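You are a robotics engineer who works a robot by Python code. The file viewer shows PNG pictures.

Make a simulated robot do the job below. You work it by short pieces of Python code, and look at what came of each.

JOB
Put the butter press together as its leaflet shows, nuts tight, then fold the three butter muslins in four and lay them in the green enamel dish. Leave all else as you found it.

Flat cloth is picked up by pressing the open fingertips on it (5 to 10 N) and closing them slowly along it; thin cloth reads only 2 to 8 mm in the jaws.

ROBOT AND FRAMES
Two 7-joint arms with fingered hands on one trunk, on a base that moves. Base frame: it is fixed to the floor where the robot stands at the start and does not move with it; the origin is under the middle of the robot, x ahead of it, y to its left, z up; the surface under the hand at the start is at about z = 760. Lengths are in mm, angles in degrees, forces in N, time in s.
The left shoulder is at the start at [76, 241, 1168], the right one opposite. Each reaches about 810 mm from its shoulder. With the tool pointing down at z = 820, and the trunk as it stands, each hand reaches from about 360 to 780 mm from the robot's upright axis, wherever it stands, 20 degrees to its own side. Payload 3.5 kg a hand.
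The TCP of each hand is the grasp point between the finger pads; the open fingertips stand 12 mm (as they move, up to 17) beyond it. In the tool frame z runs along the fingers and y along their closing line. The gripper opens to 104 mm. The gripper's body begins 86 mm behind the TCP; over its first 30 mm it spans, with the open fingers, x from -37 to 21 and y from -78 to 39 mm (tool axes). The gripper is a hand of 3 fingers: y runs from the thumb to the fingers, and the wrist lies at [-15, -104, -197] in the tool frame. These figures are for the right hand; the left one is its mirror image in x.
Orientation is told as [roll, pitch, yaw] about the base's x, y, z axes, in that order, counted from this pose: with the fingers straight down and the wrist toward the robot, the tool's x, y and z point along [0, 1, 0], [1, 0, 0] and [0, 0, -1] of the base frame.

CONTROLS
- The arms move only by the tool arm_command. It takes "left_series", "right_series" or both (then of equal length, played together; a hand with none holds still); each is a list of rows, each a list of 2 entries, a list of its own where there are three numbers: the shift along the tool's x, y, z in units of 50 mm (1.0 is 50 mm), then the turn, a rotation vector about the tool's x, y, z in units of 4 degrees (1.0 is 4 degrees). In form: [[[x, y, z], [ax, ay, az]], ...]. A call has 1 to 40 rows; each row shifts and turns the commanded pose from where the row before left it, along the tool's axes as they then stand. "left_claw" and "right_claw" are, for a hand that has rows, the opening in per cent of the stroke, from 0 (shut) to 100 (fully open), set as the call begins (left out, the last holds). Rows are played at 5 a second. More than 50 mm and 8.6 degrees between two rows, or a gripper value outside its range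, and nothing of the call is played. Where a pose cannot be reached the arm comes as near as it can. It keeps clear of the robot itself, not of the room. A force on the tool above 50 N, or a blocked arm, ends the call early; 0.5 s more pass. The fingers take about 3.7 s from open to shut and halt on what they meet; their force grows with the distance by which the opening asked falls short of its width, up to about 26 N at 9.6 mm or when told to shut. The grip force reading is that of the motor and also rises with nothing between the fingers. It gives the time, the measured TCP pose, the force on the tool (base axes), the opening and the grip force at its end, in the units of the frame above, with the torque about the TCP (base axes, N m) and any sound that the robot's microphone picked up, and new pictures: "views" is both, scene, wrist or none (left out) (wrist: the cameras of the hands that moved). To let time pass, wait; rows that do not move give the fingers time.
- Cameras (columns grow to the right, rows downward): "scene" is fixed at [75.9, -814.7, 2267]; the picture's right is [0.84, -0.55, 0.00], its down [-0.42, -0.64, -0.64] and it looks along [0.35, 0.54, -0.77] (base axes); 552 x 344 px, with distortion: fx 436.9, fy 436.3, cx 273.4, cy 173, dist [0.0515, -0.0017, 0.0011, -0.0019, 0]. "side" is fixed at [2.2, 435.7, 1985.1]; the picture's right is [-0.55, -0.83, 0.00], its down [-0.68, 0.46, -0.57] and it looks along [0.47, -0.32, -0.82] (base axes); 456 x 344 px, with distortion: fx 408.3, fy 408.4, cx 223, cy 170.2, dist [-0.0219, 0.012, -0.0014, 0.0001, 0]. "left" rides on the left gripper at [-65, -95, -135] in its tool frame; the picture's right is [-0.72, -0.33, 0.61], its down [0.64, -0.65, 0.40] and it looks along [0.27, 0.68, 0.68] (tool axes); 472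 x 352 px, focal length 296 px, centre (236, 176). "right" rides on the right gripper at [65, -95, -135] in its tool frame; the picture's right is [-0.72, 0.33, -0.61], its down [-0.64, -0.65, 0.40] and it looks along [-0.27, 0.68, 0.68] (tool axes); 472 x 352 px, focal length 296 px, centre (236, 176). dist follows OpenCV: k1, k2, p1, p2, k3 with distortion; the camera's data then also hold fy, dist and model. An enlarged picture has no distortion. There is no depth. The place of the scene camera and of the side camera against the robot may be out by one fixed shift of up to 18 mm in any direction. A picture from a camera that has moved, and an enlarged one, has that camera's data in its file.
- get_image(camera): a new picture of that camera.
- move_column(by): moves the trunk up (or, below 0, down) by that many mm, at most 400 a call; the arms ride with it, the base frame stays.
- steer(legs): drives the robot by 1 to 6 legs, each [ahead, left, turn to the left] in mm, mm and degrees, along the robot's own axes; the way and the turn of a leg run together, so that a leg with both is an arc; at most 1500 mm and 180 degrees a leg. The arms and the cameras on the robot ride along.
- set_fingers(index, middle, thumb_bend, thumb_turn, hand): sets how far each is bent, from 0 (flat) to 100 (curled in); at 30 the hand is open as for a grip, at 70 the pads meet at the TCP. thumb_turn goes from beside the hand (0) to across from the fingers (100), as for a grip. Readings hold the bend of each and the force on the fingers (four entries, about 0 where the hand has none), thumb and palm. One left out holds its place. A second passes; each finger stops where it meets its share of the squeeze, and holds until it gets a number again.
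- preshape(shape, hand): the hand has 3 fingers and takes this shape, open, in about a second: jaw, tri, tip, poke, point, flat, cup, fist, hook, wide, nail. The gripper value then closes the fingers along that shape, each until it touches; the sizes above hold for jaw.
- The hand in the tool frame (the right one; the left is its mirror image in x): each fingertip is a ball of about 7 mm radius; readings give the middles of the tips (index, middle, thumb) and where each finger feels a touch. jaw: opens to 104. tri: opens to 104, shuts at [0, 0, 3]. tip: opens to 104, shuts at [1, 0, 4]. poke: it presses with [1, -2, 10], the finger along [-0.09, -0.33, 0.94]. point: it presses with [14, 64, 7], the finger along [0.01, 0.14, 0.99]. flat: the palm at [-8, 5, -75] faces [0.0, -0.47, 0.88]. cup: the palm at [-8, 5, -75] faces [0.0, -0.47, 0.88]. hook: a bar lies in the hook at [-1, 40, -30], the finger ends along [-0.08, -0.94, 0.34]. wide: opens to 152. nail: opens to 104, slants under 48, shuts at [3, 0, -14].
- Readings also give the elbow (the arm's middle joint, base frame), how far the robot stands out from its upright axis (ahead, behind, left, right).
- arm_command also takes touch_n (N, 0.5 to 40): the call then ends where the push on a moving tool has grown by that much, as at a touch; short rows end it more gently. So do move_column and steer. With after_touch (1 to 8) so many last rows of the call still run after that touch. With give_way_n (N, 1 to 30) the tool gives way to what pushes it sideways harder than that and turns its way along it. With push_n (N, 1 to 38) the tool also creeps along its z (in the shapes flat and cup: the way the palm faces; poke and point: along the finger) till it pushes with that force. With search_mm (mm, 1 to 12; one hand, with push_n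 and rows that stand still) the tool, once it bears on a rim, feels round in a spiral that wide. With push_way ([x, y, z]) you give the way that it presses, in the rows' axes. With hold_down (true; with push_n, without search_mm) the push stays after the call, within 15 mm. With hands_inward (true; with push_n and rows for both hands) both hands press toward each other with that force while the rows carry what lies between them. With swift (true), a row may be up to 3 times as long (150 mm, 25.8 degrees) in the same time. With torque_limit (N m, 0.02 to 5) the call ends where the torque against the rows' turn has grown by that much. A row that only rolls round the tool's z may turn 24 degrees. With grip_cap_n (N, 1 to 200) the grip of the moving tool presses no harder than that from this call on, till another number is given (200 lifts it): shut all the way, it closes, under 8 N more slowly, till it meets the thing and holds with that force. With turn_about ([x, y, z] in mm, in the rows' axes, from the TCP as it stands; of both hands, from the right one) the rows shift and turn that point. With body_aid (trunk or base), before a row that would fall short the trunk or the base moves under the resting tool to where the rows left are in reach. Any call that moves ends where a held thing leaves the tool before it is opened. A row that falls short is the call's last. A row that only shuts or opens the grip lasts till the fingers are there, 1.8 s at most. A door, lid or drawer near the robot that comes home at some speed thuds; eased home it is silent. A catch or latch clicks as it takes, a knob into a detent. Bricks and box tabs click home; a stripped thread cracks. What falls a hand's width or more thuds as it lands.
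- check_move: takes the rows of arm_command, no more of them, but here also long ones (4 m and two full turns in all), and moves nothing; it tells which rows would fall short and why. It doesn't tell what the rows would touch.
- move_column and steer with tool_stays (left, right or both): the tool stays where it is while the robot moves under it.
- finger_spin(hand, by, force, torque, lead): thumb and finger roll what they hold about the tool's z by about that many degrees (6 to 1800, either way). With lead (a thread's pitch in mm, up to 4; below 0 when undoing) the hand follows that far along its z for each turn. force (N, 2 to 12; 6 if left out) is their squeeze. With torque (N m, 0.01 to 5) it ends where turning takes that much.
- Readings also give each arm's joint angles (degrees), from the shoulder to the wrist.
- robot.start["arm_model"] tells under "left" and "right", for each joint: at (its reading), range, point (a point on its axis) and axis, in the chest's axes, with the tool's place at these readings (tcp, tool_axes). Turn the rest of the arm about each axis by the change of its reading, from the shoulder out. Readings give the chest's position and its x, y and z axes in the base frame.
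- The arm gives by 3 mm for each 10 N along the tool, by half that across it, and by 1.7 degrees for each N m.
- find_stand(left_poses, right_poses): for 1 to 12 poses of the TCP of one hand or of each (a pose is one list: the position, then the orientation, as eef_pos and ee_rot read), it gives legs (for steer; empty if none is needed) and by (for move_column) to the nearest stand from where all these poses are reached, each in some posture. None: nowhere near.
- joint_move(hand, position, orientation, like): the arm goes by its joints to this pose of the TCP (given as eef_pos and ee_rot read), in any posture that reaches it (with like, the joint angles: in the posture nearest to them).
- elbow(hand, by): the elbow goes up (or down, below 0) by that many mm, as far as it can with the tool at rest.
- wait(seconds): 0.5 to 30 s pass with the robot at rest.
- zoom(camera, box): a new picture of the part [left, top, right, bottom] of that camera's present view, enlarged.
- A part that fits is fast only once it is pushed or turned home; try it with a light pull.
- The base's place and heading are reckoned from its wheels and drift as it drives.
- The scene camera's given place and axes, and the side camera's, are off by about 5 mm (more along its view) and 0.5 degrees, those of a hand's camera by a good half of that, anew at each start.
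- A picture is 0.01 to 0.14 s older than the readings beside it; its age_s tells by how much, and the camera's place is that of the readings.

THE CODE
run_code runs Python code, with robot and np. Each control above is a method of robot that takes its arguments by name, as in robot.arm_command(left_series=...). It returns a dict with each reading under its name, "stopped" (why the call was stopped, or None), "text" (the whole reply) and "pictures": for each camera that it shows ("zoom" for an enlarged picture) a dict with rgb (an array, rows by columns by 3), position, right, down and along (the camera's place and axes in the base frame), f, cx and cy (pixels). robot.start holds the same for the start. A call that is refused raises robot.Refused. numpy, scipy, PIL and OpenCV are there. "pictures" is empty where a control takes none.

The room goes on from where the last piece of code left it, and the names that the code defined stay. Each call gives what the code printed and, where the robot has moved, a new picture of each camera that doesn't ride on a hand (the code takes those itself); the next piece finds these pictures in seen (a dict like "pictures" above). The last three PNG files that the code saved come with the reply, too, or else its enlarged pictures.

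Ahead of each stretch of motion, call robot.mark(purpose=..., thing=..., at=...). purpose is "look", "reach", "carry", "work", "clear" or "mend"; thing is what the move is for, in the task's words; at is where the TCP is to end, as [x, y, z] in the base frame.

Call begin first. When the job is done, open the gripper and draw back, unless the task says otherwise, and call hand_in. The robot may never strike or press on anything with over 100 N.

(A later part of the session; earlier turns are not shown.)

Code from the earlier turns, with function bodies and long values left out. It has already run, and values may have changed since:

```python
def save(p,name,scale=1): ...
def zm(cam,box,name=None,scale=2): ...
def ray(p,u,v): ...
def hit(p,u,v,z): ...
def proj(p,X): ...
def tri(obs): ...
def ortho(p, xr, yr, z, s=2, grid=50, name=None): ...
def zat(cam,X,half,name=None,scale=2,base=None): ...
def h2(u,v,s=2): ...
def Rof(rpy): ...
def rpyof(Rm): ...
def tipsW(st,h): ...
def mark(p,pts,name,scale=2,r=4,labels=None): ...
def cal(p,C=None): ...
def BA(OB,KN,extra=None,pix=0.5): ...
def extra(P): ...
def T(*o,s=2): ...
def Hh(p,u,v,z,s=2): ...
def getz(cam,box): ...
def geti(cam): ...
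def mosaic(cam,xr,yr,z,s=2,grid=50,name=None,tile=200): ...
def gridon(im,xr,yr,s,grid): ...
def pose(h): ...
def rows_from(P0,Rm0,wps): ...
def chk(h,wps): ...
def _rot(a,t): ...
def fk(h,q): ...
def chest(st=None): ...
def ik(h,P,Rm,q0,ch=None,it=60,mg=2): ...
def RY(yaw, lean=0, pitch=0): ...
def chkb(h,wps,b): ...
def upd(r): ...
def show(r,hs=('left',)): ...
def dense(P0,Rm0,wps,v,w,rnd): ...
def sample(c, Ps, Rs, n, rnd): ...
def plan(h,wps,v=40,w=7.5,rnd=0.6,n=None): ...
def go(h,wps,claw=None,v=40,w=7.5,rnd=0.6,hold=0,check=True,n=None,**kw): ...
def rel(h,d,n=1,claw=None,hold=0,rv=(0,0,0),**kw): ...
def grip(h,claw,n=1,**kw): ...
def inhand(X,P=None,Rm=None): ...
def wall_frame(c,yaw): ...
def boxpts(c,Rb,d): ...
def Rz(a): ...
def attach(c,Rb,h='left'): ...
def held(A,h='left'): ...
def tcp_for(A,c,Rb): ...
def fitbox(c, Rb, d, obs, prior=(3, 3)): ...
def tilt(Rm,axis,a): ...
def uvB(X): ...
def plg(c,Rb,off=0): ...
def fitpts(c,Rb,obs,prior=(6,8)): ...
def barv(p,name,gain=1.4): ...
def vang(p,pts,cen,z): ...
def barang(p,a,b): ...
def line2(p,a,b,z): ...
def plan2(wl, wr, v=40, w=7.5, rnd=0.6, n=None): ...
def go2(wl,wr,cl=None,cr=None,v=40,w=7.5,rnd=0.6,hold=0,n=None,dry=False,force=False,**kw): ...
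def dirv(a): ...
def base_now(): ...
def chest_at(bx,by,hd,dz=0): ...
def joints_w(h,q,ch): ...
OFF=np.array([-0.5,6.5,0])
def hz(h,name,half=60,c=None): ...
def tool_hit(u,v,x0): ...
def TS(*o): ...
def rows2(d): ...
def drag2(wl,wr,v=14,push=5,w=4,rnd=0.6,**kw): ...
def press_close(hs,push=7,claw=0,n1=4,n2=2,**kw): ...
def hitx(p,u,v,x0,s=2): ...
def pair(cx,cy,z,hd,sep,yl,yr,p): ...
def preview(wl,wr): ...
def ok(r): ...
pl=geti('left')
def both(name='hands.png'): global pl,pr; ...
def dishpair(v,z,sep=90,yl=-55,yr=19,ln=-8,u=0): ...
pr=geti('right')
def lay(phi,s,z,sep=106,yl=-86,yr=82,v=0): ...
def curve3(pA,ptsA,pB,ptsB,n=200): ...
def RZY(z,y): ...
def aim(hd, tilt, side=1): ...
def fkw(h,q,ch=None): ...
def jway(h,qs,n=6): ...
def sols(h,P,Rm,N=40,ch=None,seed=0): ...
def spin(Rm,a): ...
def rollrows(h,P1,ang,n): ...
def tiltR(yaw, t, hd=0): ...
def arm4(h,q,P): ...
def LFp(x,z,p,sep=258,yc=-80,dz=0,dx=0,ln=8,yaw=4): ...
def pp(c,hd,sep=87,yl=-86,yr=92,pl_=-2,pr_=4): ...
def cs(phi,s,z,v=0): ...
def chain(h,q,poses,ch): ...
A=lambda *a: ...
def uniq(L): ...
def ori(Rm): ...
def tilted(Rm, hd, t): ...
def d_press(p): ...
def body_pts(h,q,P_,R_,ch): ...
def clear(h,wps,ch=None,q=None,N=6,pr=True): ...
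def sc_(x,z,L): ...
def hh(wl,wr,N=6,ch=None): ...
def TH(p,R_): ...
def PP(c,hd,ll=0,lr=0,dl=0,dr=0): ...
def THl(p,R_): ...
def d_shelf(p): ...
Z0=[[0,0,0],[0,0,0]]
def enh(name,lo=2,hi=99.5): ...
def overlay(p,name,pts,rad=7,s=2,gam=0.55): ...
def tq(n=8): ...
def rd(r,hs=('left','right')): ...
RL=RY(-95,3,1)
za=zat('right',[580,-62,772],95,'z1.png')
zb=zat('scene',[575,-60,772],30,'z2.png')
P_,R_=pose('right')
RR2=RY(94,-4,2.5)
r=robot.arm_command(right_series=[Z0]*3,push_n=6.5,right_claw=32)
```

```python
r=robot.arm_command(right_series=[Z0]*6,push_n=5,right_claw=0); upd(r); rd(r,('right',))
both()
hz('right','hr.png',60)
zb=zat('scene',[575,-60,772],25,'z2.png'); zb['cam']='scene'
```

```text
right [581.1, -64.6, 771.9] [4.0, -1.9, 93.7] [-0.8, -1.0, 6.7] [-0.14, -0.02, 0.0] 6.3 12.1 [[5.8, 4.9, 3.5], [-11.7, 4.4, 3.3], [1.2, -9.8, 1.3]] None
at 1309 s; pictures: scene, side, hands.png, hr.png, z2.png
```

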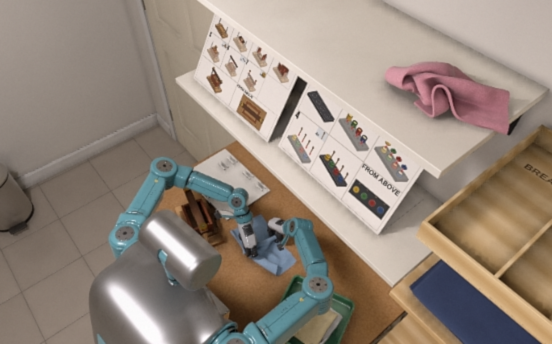

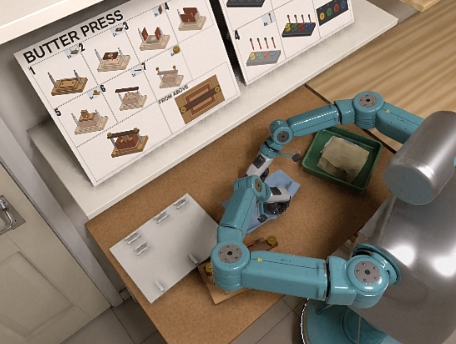

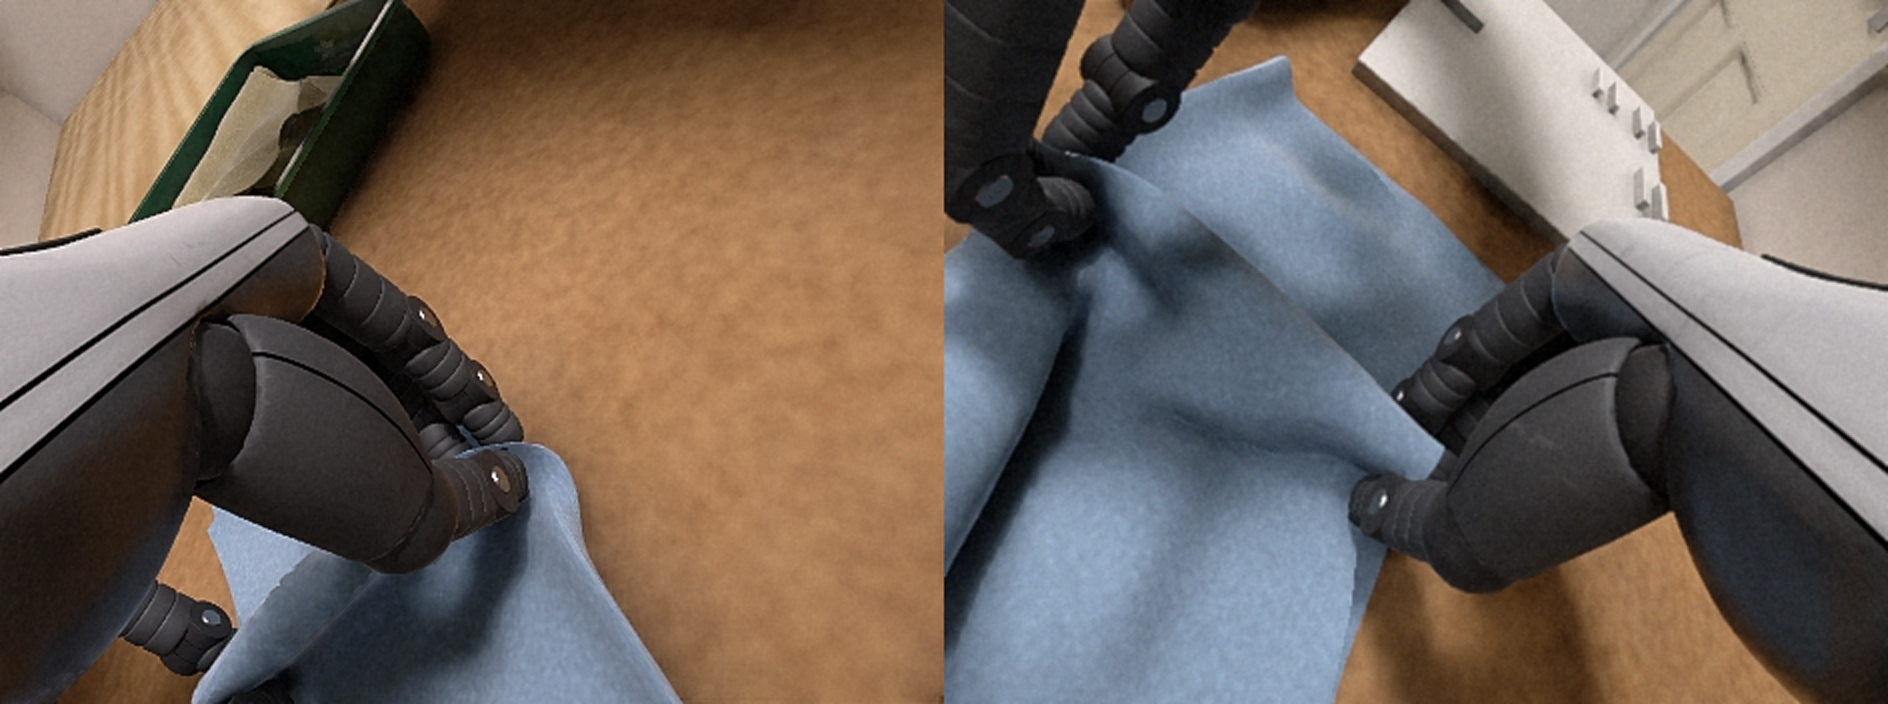

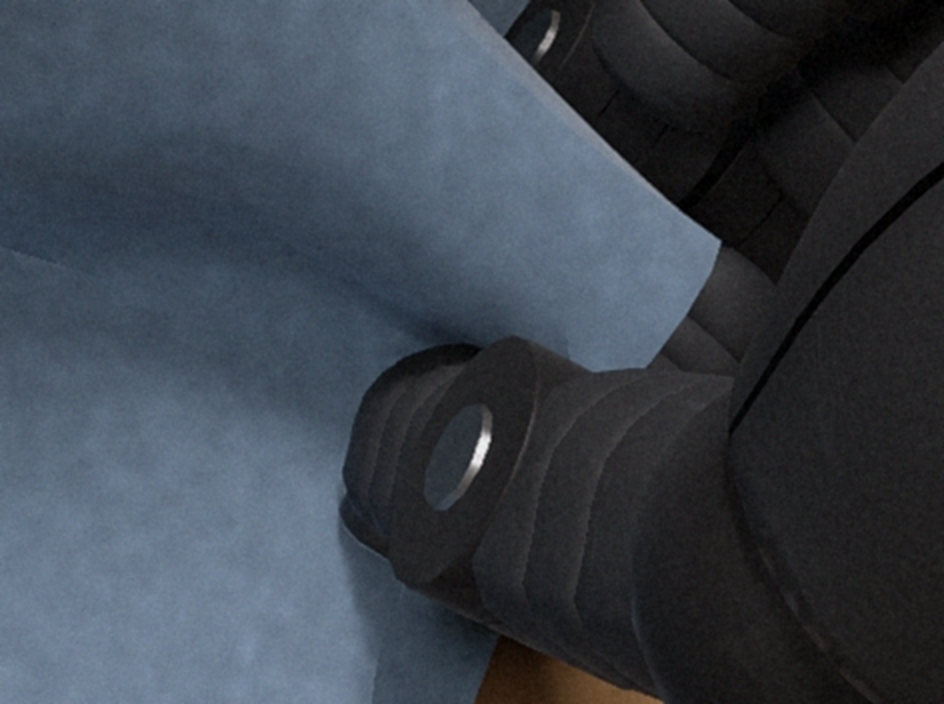

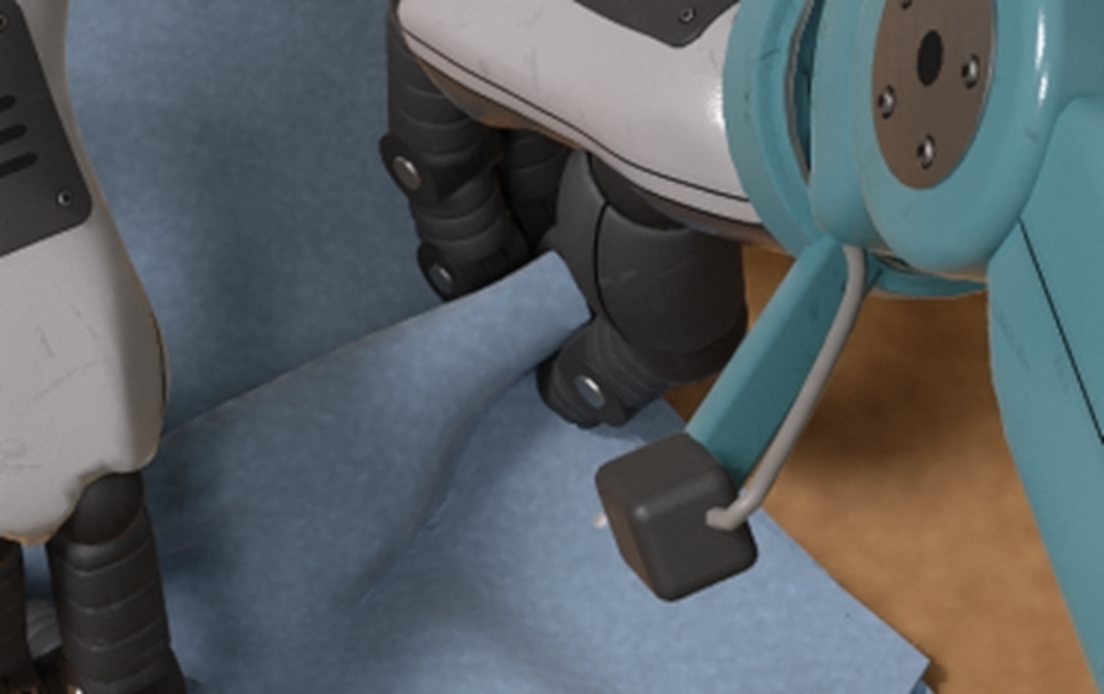

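```python
robot.mark(purpose='work',thing='blue butter muslin',at=[581,-64,810])
RR2=RY(94,-4,1)
r=go2([(A(460,-63,790),RL),(A(461,-63,810),RL)],[(A(581,-64.5,788),RR2),(A(581,-64,810),RR2)],v=8,hold=1)
both()
ps=zat('side',[530,-60,790],70,'s1.png'); ps['cam']='side'
pc=zat('scene',[530,-60,790],55,'s2.png'); pc['cam']='scene'
```

```text
t 1310.8 stopped: None
left pos [461.2, -62.5, 809.9] rot [-2.8, -0.9, -95.1] F [-0.4, 0.0, -1.1] T [-0.04, -0.02, 0.02] gap 9.4 gf 12.3 tips [[-5.9, 8.1, 2.9], [10.7, 9.5, 2.0], [-0.9, -5.9, 1.1]] ff [0.1, 0.1, 0.0, 0.0, 0.0, 0.0] q [101.2, 39.9, -100.6, 103.0, 118.4, -55.6, -56.8]
right pos [580.9, -64.3, 807.4] rot [3.9, -1.0, 93.7] F [0.2, 0.0, -0.7] T [0.05, 0.04, 0.02] gap 1.1 gf 12.2 tips [[4.8, 4.8, 2.6], [-11.1, 2.9, 4.0], [1.1, -10.2, 3.6]] ff [0.0, 0.0, 0.0, 0.0, 0.0, 0.1] q [98.7, 11.5, -97.3, 69.8, 110.4, -47.6, -31.4]
left joints allow a turn about the tool's z of: [90.0, -180.0] | right joints allow a turn about the tool's z of: [20.0, -40.0]
elbows [302.0, 236.0, 1063.0] [502.0, -421.0, 1049.0]
at 1311 s; pictures: scene, side, hands.png, s1.png, s2.png
```

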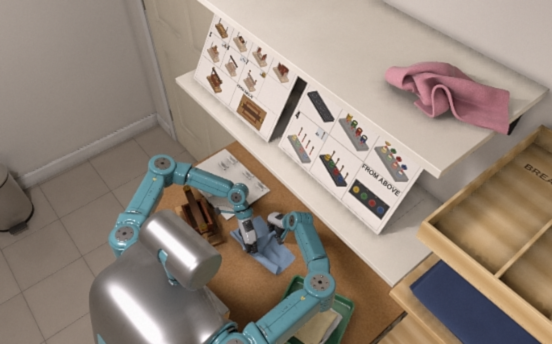

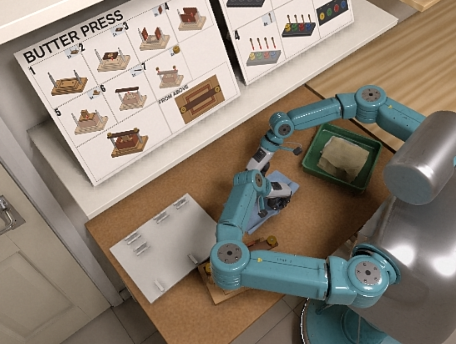

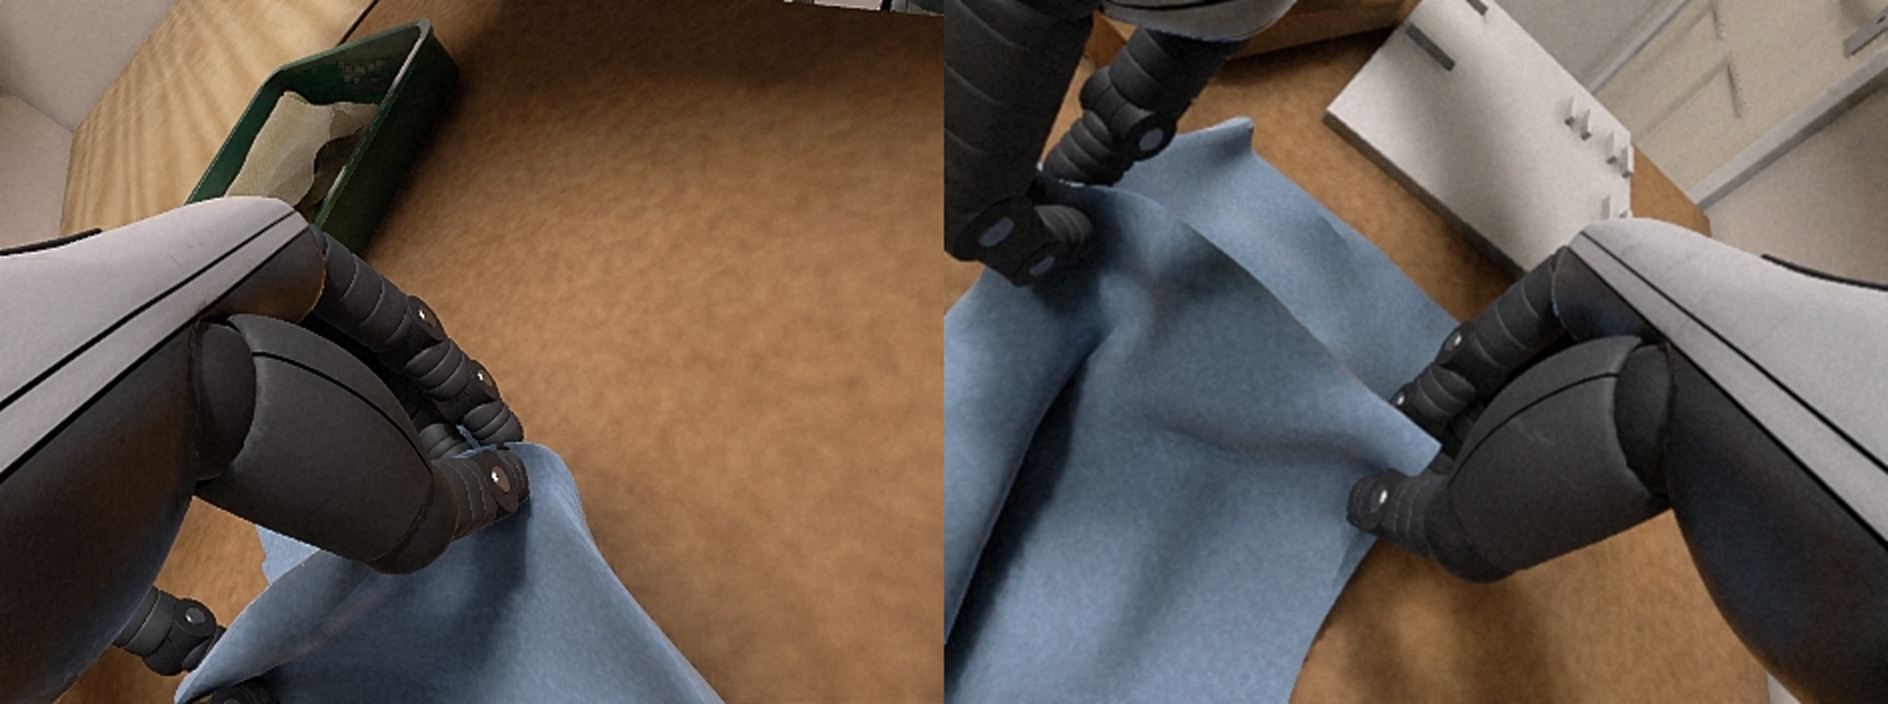

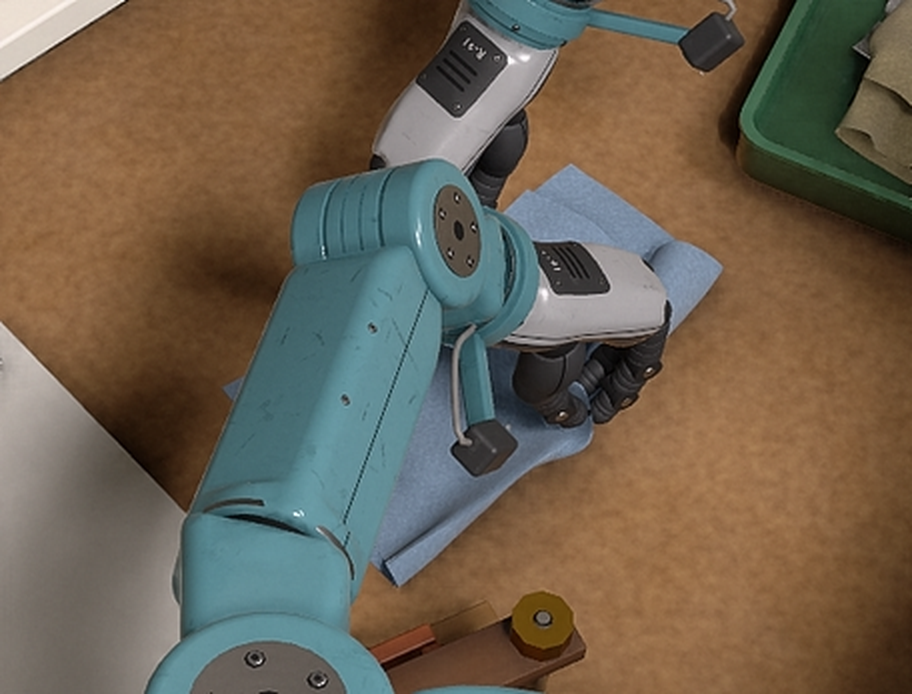

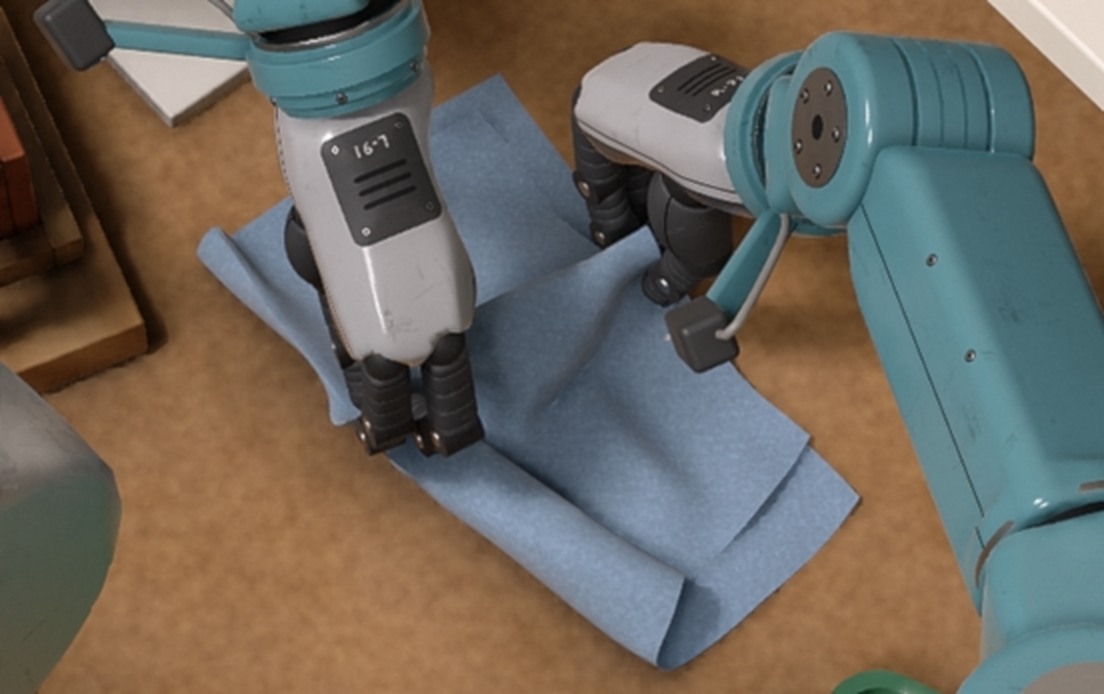

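```python
pR=pose('right')[0]; pL=pose('left')[0]
for n,(u,v,z) in dict(BL=(500,73,762),TL=(480,108,764),BR=(860,497,762),TR=(810,436,766)).items():
    X=Hh(pc,u,v,z)+OFF; print(n,X,np.linalg.norm(X-pR))
print('TR tri',TS((pc,810,436),(ps,535,192)),'BR tri',TS((pc,860,497),(ps,571,163)))
for n,o in dict(tubeL=((pc,205,245),(ps,400,585)),tubeR=((pc,668,668),(ps,722,268)),rollR=((pc,686,577),(ps,680,240))).items():
    X=TS(*o); print(n,X,np.linalg.norm(X[0]-pL))
za=zat('right',[585,-95,790],70,'z1.png'); za['cam']='right'
zc=zat('left',[585,-110,785],60,'z3.png'); zc['cam']='left'
```

```text
BL [595.8  62.8 762. ] 135.80575938026445
TL [579.3  51.8 764. ] 123.94119323184235
BR [ 606.7 -175.3  762. ] 122.71528247183352
TR [ 604.4 -145.2  766. ] 93.90911174152679
TR tri (array([ 601.9, -146.8,  768.3]), array([1.7, 1.7])) BR tri (array([ 605.8, -176.7,  765.3]), array([0.2, 0.2]))
tubeL (array([451.,  54., 768.]), array([2.2, 2.2])) 124.22519873198029
tubeR (array([ 503.3, -198.3,  772.5]), array([0.5, 0.5])) 147.01295861249784
rollR (array([ 522.2, -180.3,  792.8]), array([1.5, 1.5])) 133.75443917866806
at 1311 s; pictures: z1.png, z3.png
```

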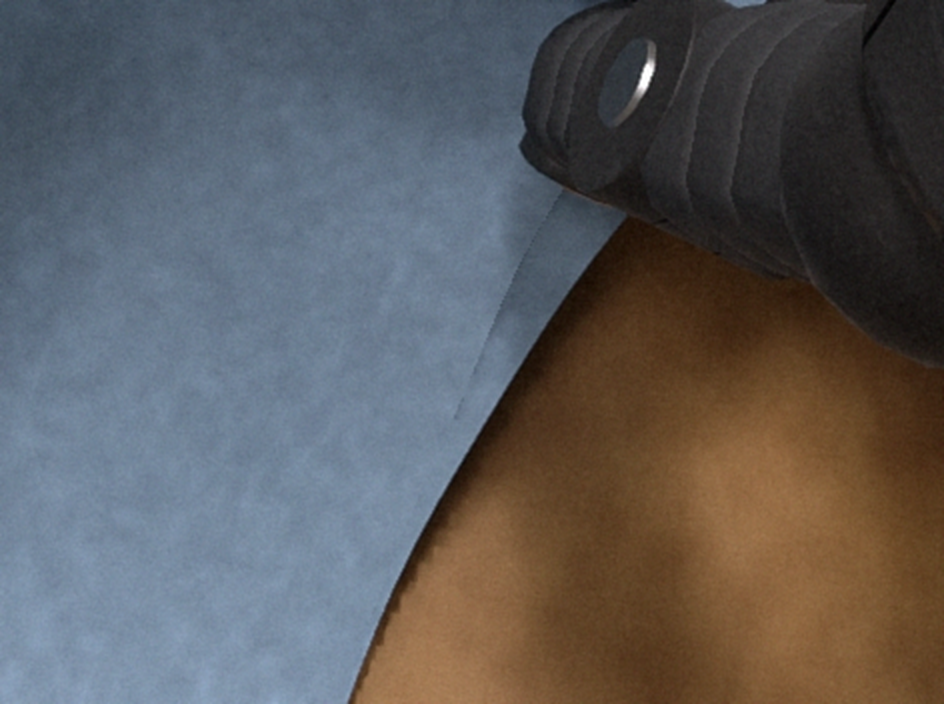

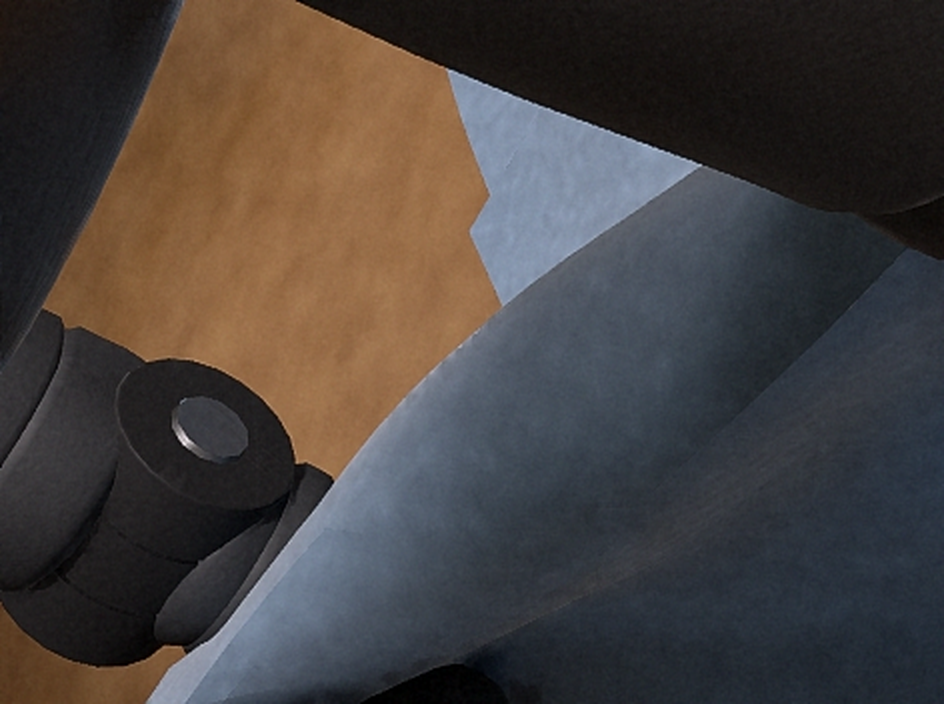

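```python
robot.mark(purpose='work',thing='blue butter muslin',at=[578,-75,915])
wl=[(A(460,-64,860),RL),(A(458,-74,915),RL)]; wr=[(A(581,-65,860),RR2),(A(580,-75,915),RR2)]
clear('left',wl); clear('right',wr)
r=go2(wl,wr,v=14,hold=2)
both()
ps=zat('side',[530,-70,850],65,'s1.png'); ps['cam']='side'
pc=zat('scene',[530,-70,850],50,'s2.png'); pc['cam']='scene'
```

```text
left {'err': (0.1, [458.0, -74.0, 915.0]), 'shelf': (46, 'wrist', [458.0, -74.0, 915.0]), 'press': (41, 'cam', [461.0, -63.0, 818.0]), 'low': (102, 'knuckle', [461.0, -63.0, 818.0])} [112.  40. -95. 106. 126. -63. -49.]
right {'err': (0.1, [581.0, -64.0, 816.0]), 'shelf': (37, 'wrist', [580.0, -75.0, 915.0]), 'press': (163, 'finger', [581.0, -64.0, 816.0]), 'low': (100, 'knuckle', [581.0, -64.0, 816.0])} [109.  15. -93.  74. 115. -56. -26.]
t 1313.5 stopped: None
left pos [458.7, -74.5, 915.3] rot [-3.0, -1.3, -94.6] F [-0.2, 0.3, -0.6] T [-0.05, -0.02, 0.02] gap 9.4 gf 12.0 tips [[-5.9, 8.1, 2.9], [10.7, 9.5, 2.0], [-0.9, -5.9, 1.1]] ff [0.1, 0.1, 0.1, 0.0, 0.0, 0.1] q [112.5, 40.0, -95.5, 105.6, 126.3, -62.9, -49.0]
right pos [580.1, -74.1, 914.9] rot [3.9, -1.0, 94.2] F [0.7, 0.8, -0.6] T [-0.04, 0.1, 0.1] gap 0.4 gf 12.6 tips [[5.0, 4.9, 4.2], [-11.1, 2.9, 4.0], [1.1, -10.2, 3.6]] ff [0.0, 0.0, 0.0, 0.0, 0.0, 0.0] q [110.0, 14.3, -93.9, 74.0, 116.0, -55.8, -27.0]
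left_mean force: [-0.39, 0.39, -0.76] | right_mean force: [0.35, 0.79, -0.32] | left joints allow a turn about the tool's z of: [90.0, -210.0] | right joints allow a turn about the tool's z of: [80.0, -40.0]
elbows [301.0, 235.0, 1115.0] [504.0, -436.0, 1110.0]
at 1315 s; pictures: scene, side, hands.png, s1.png, s2.png
```

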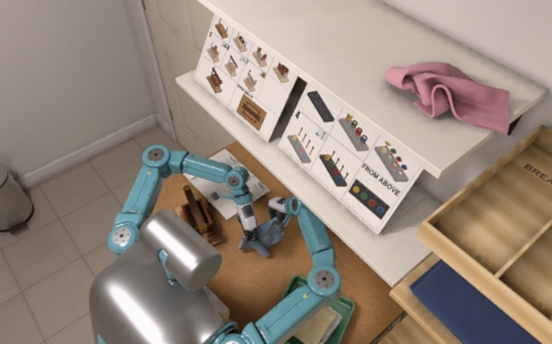

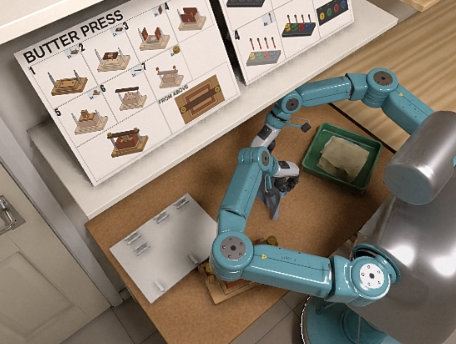

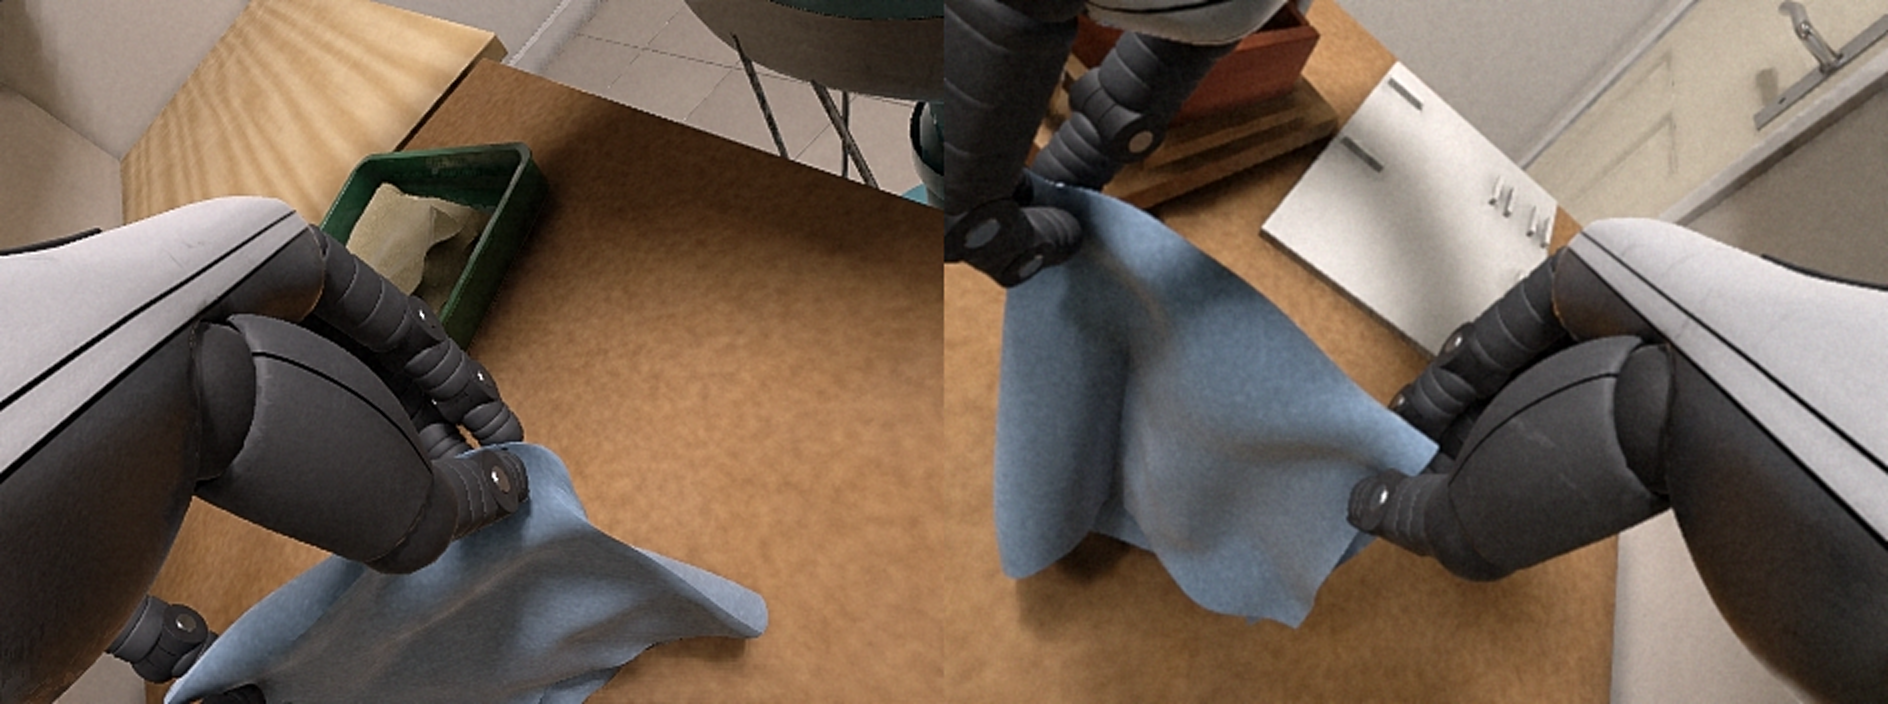

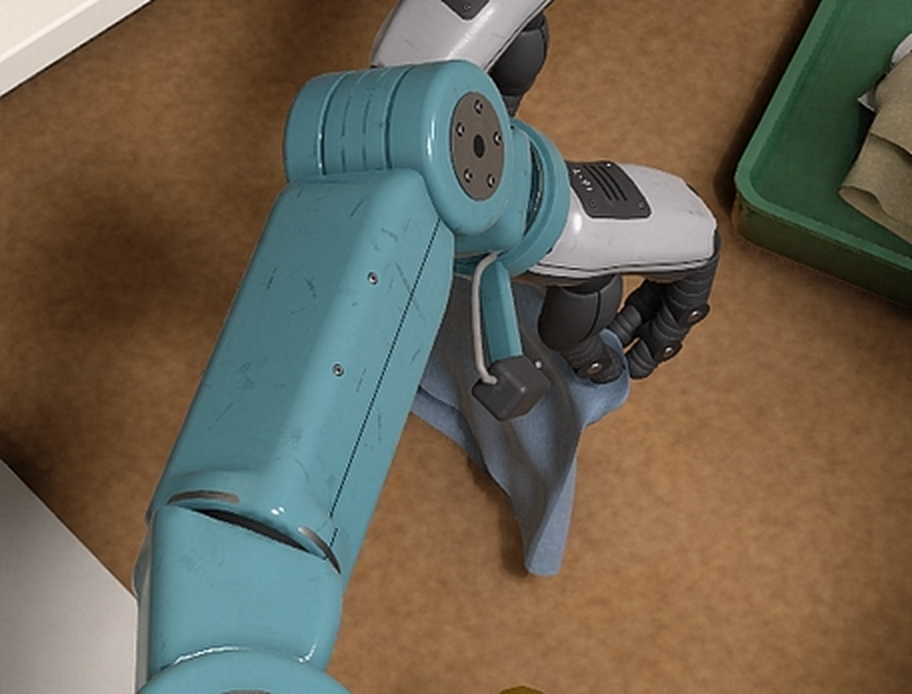

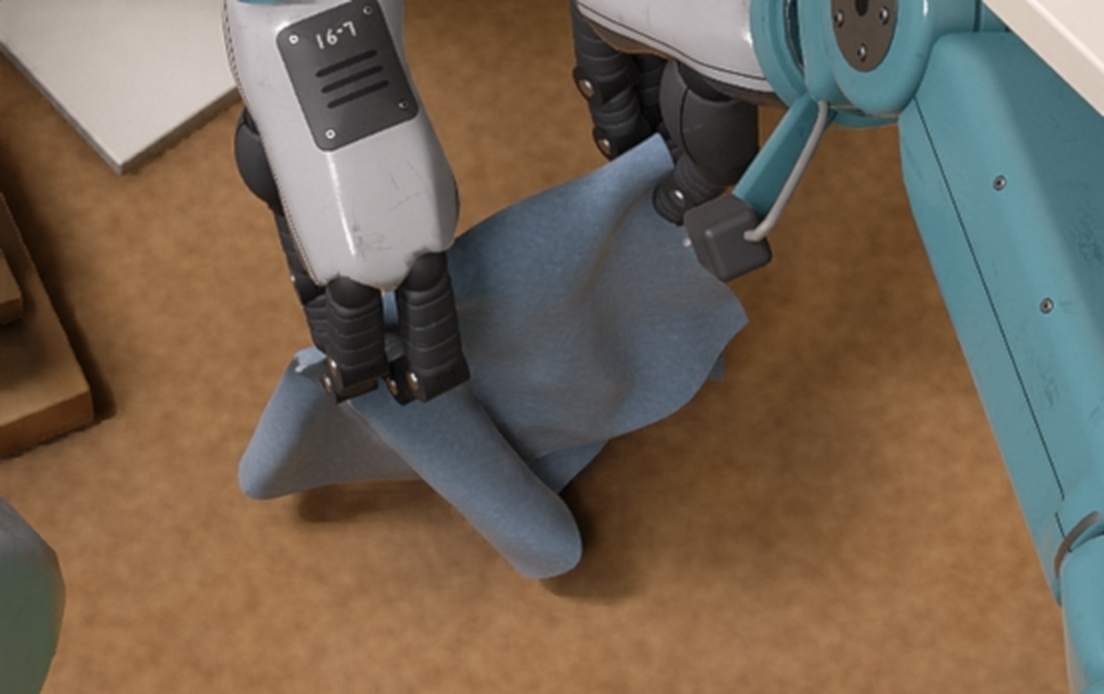

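```python
pR=pose('right')[0]; pL=pose('left')[0]
for n,o,ref in [('tubeL',((ps,543,573),(pc,255,497),(pl,762,628)),pL),('tubeR',((pc,545,577),(pr,1018-944,577)),pL),('TR',((pc,748,321),(pr,1297-944,628)),pR),('BR',((pc,724,380),(pr,1252-944,624)),pR)]:
    X=TS(*o); print(n,X,np.linalg.norm(X[0]-ref))
print('TR hem'); curve3(pr,[(1297-944,628),(1220-944,612),(1165-944,572),(1135-944,520)],pc,[(748,321),(720,360),(680,405),(610,440),(530,460)])
print('BR hem'); curve3(pr,[(1145-944,550),(1120-944,540),(1092-944,532)],pc,[(724,380),(660,410),(608,443),(560,492)])
print('L hem'); curve3(pl,[(745,637),(690,637),(650,650),(617,668),(590,700)],ps,[(527,572),(510,500),(470,455),(413,412)])
za=zat('right',[530,-90,820],110,'z1.png'); za['cam']='right'
zc=zat('left',[490,-50,820],100,'z3.png'); zc['cam']='left'
```

```text
tubeL (array([440.8, -37.4, 781.8]), array([4. , 1.8, 4.5])) 139.71066530512263
tubeR (array([ 512.1, -117.5,  769.1]), array([4.2, 4.2])) 161.47755261955137
TR (array([610.8, -88.8, 811.2]), array([0.4, 0.4])) 109.1433461096002
BR (array([603.4, -85.8, 774. ]), array([0.3, 0.3])) 143.29197465315352
TR hem
(353, 628) -> [748. 321.] [610.8 -88.8 811.2] 0.4
(276, 612) -> [698. 385.] [ 580.  -102.5  816. ] 0.0
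(221, 572) -> [633. 429.] [555.4 -99.4 805.4] 0.0
(191, 520) -> [558. 453.] [533.8 -85.  788.4] 0.0
BR hem
(201, 550) -> [592. 459.] [545.3 -89.4 779.8] 0.0
(176, 540) -> [569. 483.] [534.8 -90.7 775.5] 0.0
(148, 532) -> [560. 492.] [ 524.7 -100.   793. ] 0.5
L hem
(745, 637) -> [523. 555.] [443.5 -26.4 814.3] 0.0
(690, 637) -> [518. 535.] [467.  -46.  777.4] 0.0
(650, 650) -> [506. 495.] [478.2 -44.3 801. ] 0.0
(617, 668) -> [487. 474.] [499.9 -51.7 782.1] 0.1
(590, 700) -> [462. 449.] [511.4 -43.7 797.3] 0.0
at 1315 s; pictures: z1.png, z3.png
```

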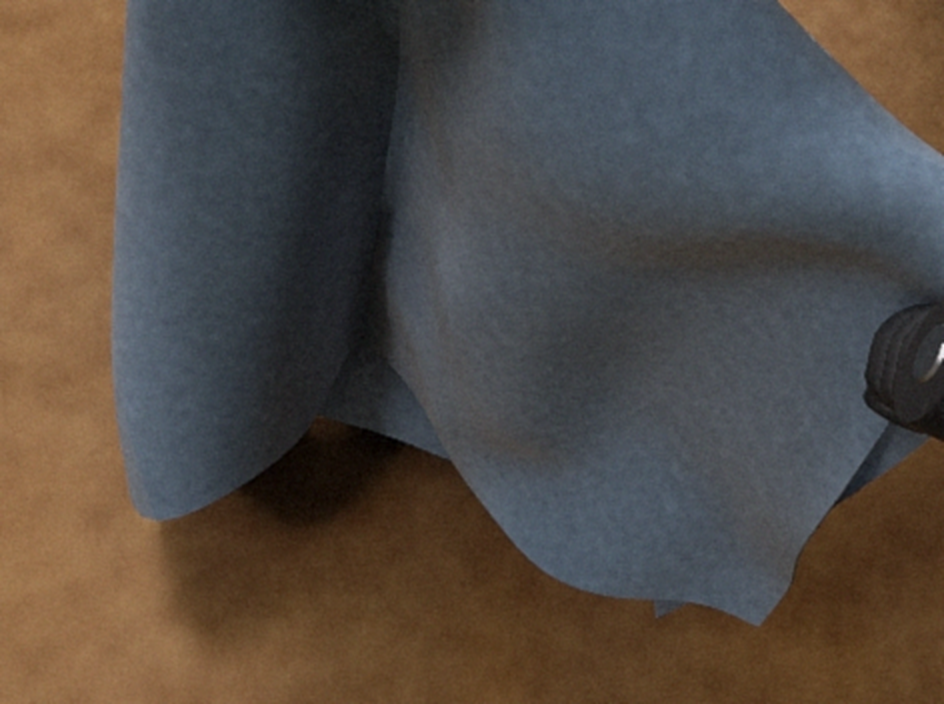

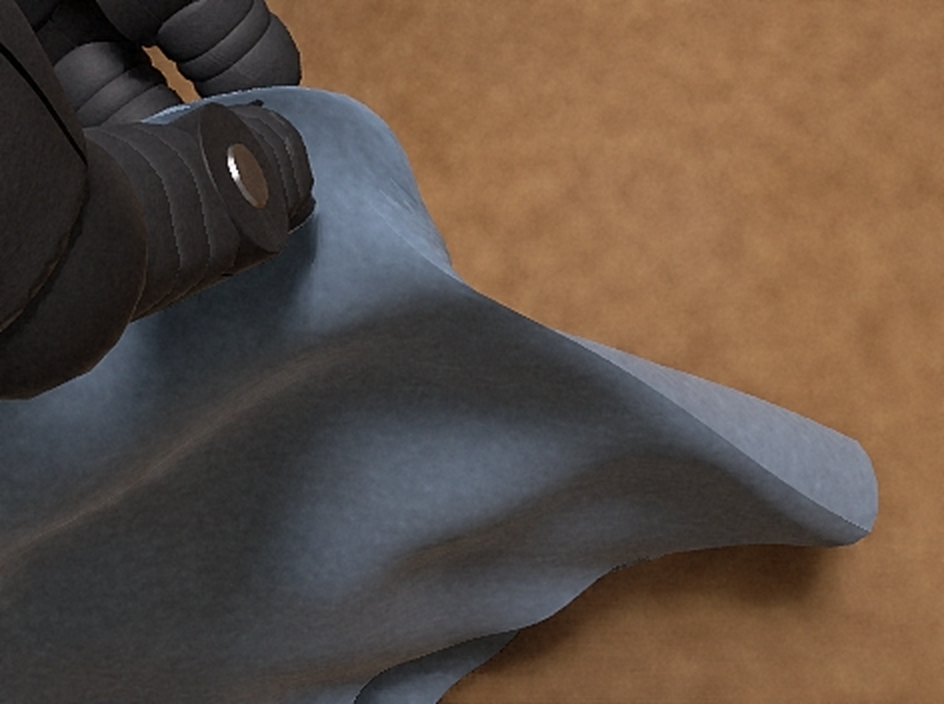

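```python
DC=A(507.5,-398,0)
def PH(c,hd,zl,zr,pl_=0,pr_=0,lam=0,sep=121.5):
    u=A(np.cos(np.radians(hd)),np.sin(np.radians(hd)),0); c=A(c[0],c[1],0)
    return (c-u*sep/2+A(0,0,zl),RY(-95+hd,3-lam,pl_)),(c+u*sep/2+A(0,0,zr),RY(94+hd,-4+lam,pr_))
def cS(s,t=0,hd=24):
    a=np.radians(hd); return DC+s*A(-np.sin(a),np.cos(a),0)+t*A(np.cos(a),np.sin(a),0)
W=[PH((500,-130),4,945,935,0,8,6),PH((490,-230),10,964,950,-4,16,10),PH((505,-360),17,964,950,-4,18,10),PH(cS(-85,-3),22,958,945,0,16,10)]
W2=[PH(cS(-42,-3),23,938,932,8,6,6),PH(cS(0,-3),24,915,912,16,-6,3),PH(cS(35,-3),24,878,876,24,-16,0),PH(cS(58,-3),24,838,836,30,-24,0),PH(cS(66,-3),24,815,812,32,-28,0)]
wl=[w[0] for w in W+W2]; wr=[w[1] for w in W+W2]
b=base_now()
for dh in (0,-10,-16):
    ch=chest() if dh==0 else None
    if dh:
        cp,cR=chest(); a=np.radians(dh); Rz=np.array([[np.cos(a),-np.sin(a),0],[np.sin(a),np.cos(a),0],[0,0,1]]); b0=A(b[0],b[1],0)
        ch=(b0+Rz@(cp-b0),Rz@cR)
    print(dh); clear('left',wl,ch=ch); clear('right',wr,ch=ch); hh(wl,wr,ch=ch)
go2(wl,wr,v=26,dry=True)
```

```text
0
left {'err': (104.8, [483.0, -500.0, 958.0]), 'shelf': (34, 'wrist', [483.0, -500.0, 958.0]), 'press': (-46, 'elbow', [422.0, -364.0, 815.0]), 'low': (62, 'knuckle', [422.0, -364.0, 815.0])} [ 74.  12. -93. 112.  27. -28.  37.]
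right {'err': (0.1, [548.0, -348.0, 882.0]), 'shelf': (26, 'wrist', [566.0, -388.0, 919.0]), 'press': (201, 'finger', [577.0, -83.0, 918.0]), 'low': (33, 'knuckle', [533.0, -314.0, 812.0])} [102.  40. -97. 107.  95. -78. -39.]
hand-hand (43, 'hand', 'hand', 8, np.float64(0.67))
-10
left {'err': (1.4, [483.0, -500.0, 958.0]), 'shelf': (44, 'wrist', [452.0, -94.0, 925.0]), 'press': (-29, 'elbow', [422.0, -364.0, 815.0]), 'low': (62, 'knuckle', [422.0, -364.0, 815.0])} [ 76.  23. -96. 122.  11. -32.  57.]
right {'err': (0.1, [593.0, -447.0, 943.0]), 'shelf': (26, 'wrist', [566.0, -388.0, 919.0]), 'press': (201, 'finger', [577.0, -83.0, 918.0]), 'low': (33, 'knuckle', [533.0, -314.0, 812.0])} [104.  23. -98.  94.  98. -78. -45.]
hand-hand (43, 'hand', 'hand', 8, np.float64(0.67))
-16
left {'err': (0.1, [425.0, -370.0, 834.0]), 'shelf': (34, 'elbow', [458.0, -443.0, 926.0]), 'press': (9, 'elbow', [422.0, -364.0, 815.0]), 'low': (62, 'knuckle', [422.0, -364.0, 815.0])} [  81.   29. -102.  127.   -1.  -35.   72.]
right {'err': (0.1, [593.0, -447.0, 943.0]), 'shelf': (26, 'wrist', [566.0, -388.0, 919.0]), 'press': (201, 'finger', [577.0, -83.0, 918.0]), 'low': (33, 'knuckle', [533.0, -314.0, 812.0])} [104.  13. -99.  85. 100. -78. -50.]
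hand-hand (43, 'knuckle', 'forearm', 3, np.float64(1.0))
CHECK: ['left hand would fall short: row 17, 18 (row 17: joint 2 at its end (1 is at the shoulder); short by 26.0 mm and 1.0 degrees; another posture of the arm reaches the last pose; with body_aid the robot looks for a place from which the rows are in reach)']
at 1315 s; pictures: scene, side
```

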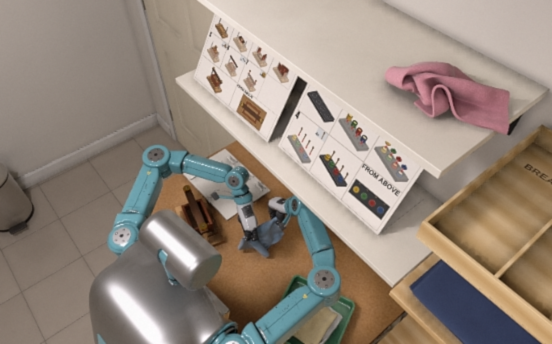

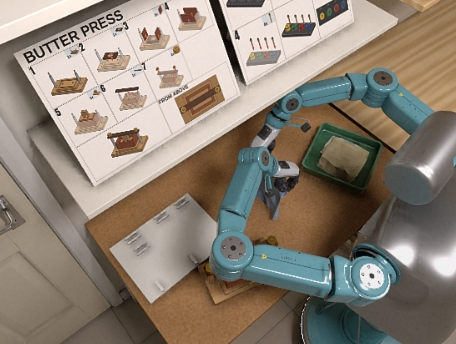

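```python
chUp=(A(102.5,-231.8,1165.2),None)
import scipy.spatial.transform as sst
def chf(dh,up,dy=0):
    cp,cR=chest()
    if up:
        cp=A(102.5,-231.8,1165.2); cR=(sst.Rotation.from_euler('z',12.9,degrees=True)*sst.Rotation.from_euler('y',10,degrees=True)).as_matrix()
    a=np.radians(dh); Rz=np.array([[np.cos(a),-np.sin(a),0],[np.sin(a),np.cos(a),0],[0,0,1]]); b0=A(b[0],b[1],0)
    return (b0+Rz@(cp-b0)+A(0,dy,0),Rz@cR)
W2=[PH(cS(-42,-3),23,938,932,6,6,6),PH(cS(0,-3),24,915,912,10,-2,4),PH(cS(35,-3),24,878,876,14,-10,2),PH(cS(58,-3),24,838,836,16,-16,0),PH(cS(66,-3),24,815,812,16,-18,0)]
wl=[w[0] for w in W+W2]; wr=[w[1] for w in W+W2]
for dh,up in [(-20,0),(-16,1),(-20,1),(-24,1)]:
    ch=chf(dh,up)
    print(dh,up); clear('left',wl[1:],ch=ch); clear('right',wr[1:],ch=ch); hh(wl[1:],wr[1:],ch=ch)
```

```text
-20 0
left {'err': (0.2, [433.0, -388.0, 871.0]), 'shelf': (20, 'elbow', [452.0, -430.0, 919.0]), 'press': (104, 'forearm', [422.0, -364.0, 815.0]), 'low': (63, 'knuckle', [422.0, -364.0, 815.0])} [  99.   25. -109.  129.   24.  -43.   71.]
right {'err': (0.1, [590.0, -441.0, 941.0]), 'shelf': (28, 'wrist', [578.0, -414.0, 932.0]), 'press': (209, 'finger', [575.0, -98.0, 921.0]), 'low': (43, 'knuckle', [533.0, -314.0, 812.0])} [101.  10. -95.  78. 107. -77. -60.]
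hand-hand (37, 'knuckle', 'forearm', 2, np.float64(1.0))
-16 1
left {'err': (0.2, [435.0, -392.0, 878.0]), 'shelf': (43, 'elbow', [441.0, -332.0, 964.0]), 'press': (89, 'elbow', [422.0, -364.0, 815.0]), 'low': (63, 'knuckle', [422.0, -364.0, 815.0])} [  81.   21. -107.  111.   22.  -32.   57.]
right {'err': (0.1, [575.0, -98.0, 921.0]), 'shelf': (28, 'wrist', [578.0, -414.0, 932.0]), 'press': (209, 'finger', [575.0, -98.0, 921.0]), 'low': (43, 'knuckle', [533.0, -314.0, 812.0])} [ 89.  12. -99.  69. 104. -71. -67.]
hand-hand (35, 'hand', 'forearm', 2, np.float64(1.0))
-20 1
left {'err': (0.2, [429.0, -378.0, 851.0]), 'shelf': (26, 'elbow', [441.0, -332.0, 964.0]), 'press': (89, 'elbow', [422.0, -364.0, 815.0]), 'low': (63, 'knuckle', [422.0, -364.0, 815.0])} [  79.   26. -106.  115.   19.  -35.   59.]
right {'err': (7.2, [575.0, -98.0, 921.0]), 'shelf': (28, 'wrist', [578.0, -414.0, 932.0]), 'press': (209, 'finger', [575.0, -98.0, 921.0]), 'low': (43, 'knuckle', [533.0, -314.0, 812.0])} [  90.    5. -100.   62.  106.  -72.  -71.]
hand-hand (13, 'hand', 'forearm', 2, np.float64(1.0))
-24 1
left {'err': (0.2, [432.0, -385.0, 865.0]), 'shelf': (10, 'elbow', [444.0, -355.0, 964.0]), 'press': (91, 'elbow', [422.0, -364.0, 815.0]), 'low': (63, 'knuckle', [422.0, -364.0, 815.0])} [  78.   31. -105.  118.   16.  -37.   62.]
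right {'err': (21.3, [575.0, -98.0, 921.0]), 'shelf': (28, 'wrist', [578.0, -414.0, 932.0]), 'press': (209, 'finger', [575.0, -98.0, 921.0]), 'low': (43, 'knuckle', [533.0, -314.0, 812.0])} [ 89.  -3. -99.  54. 106. -75. -76.]
hand-hand (2, 'hand', 'forearm', 3, np.float64(0.17))
at 1315 s; pictures: none, as the robot has not moved
```

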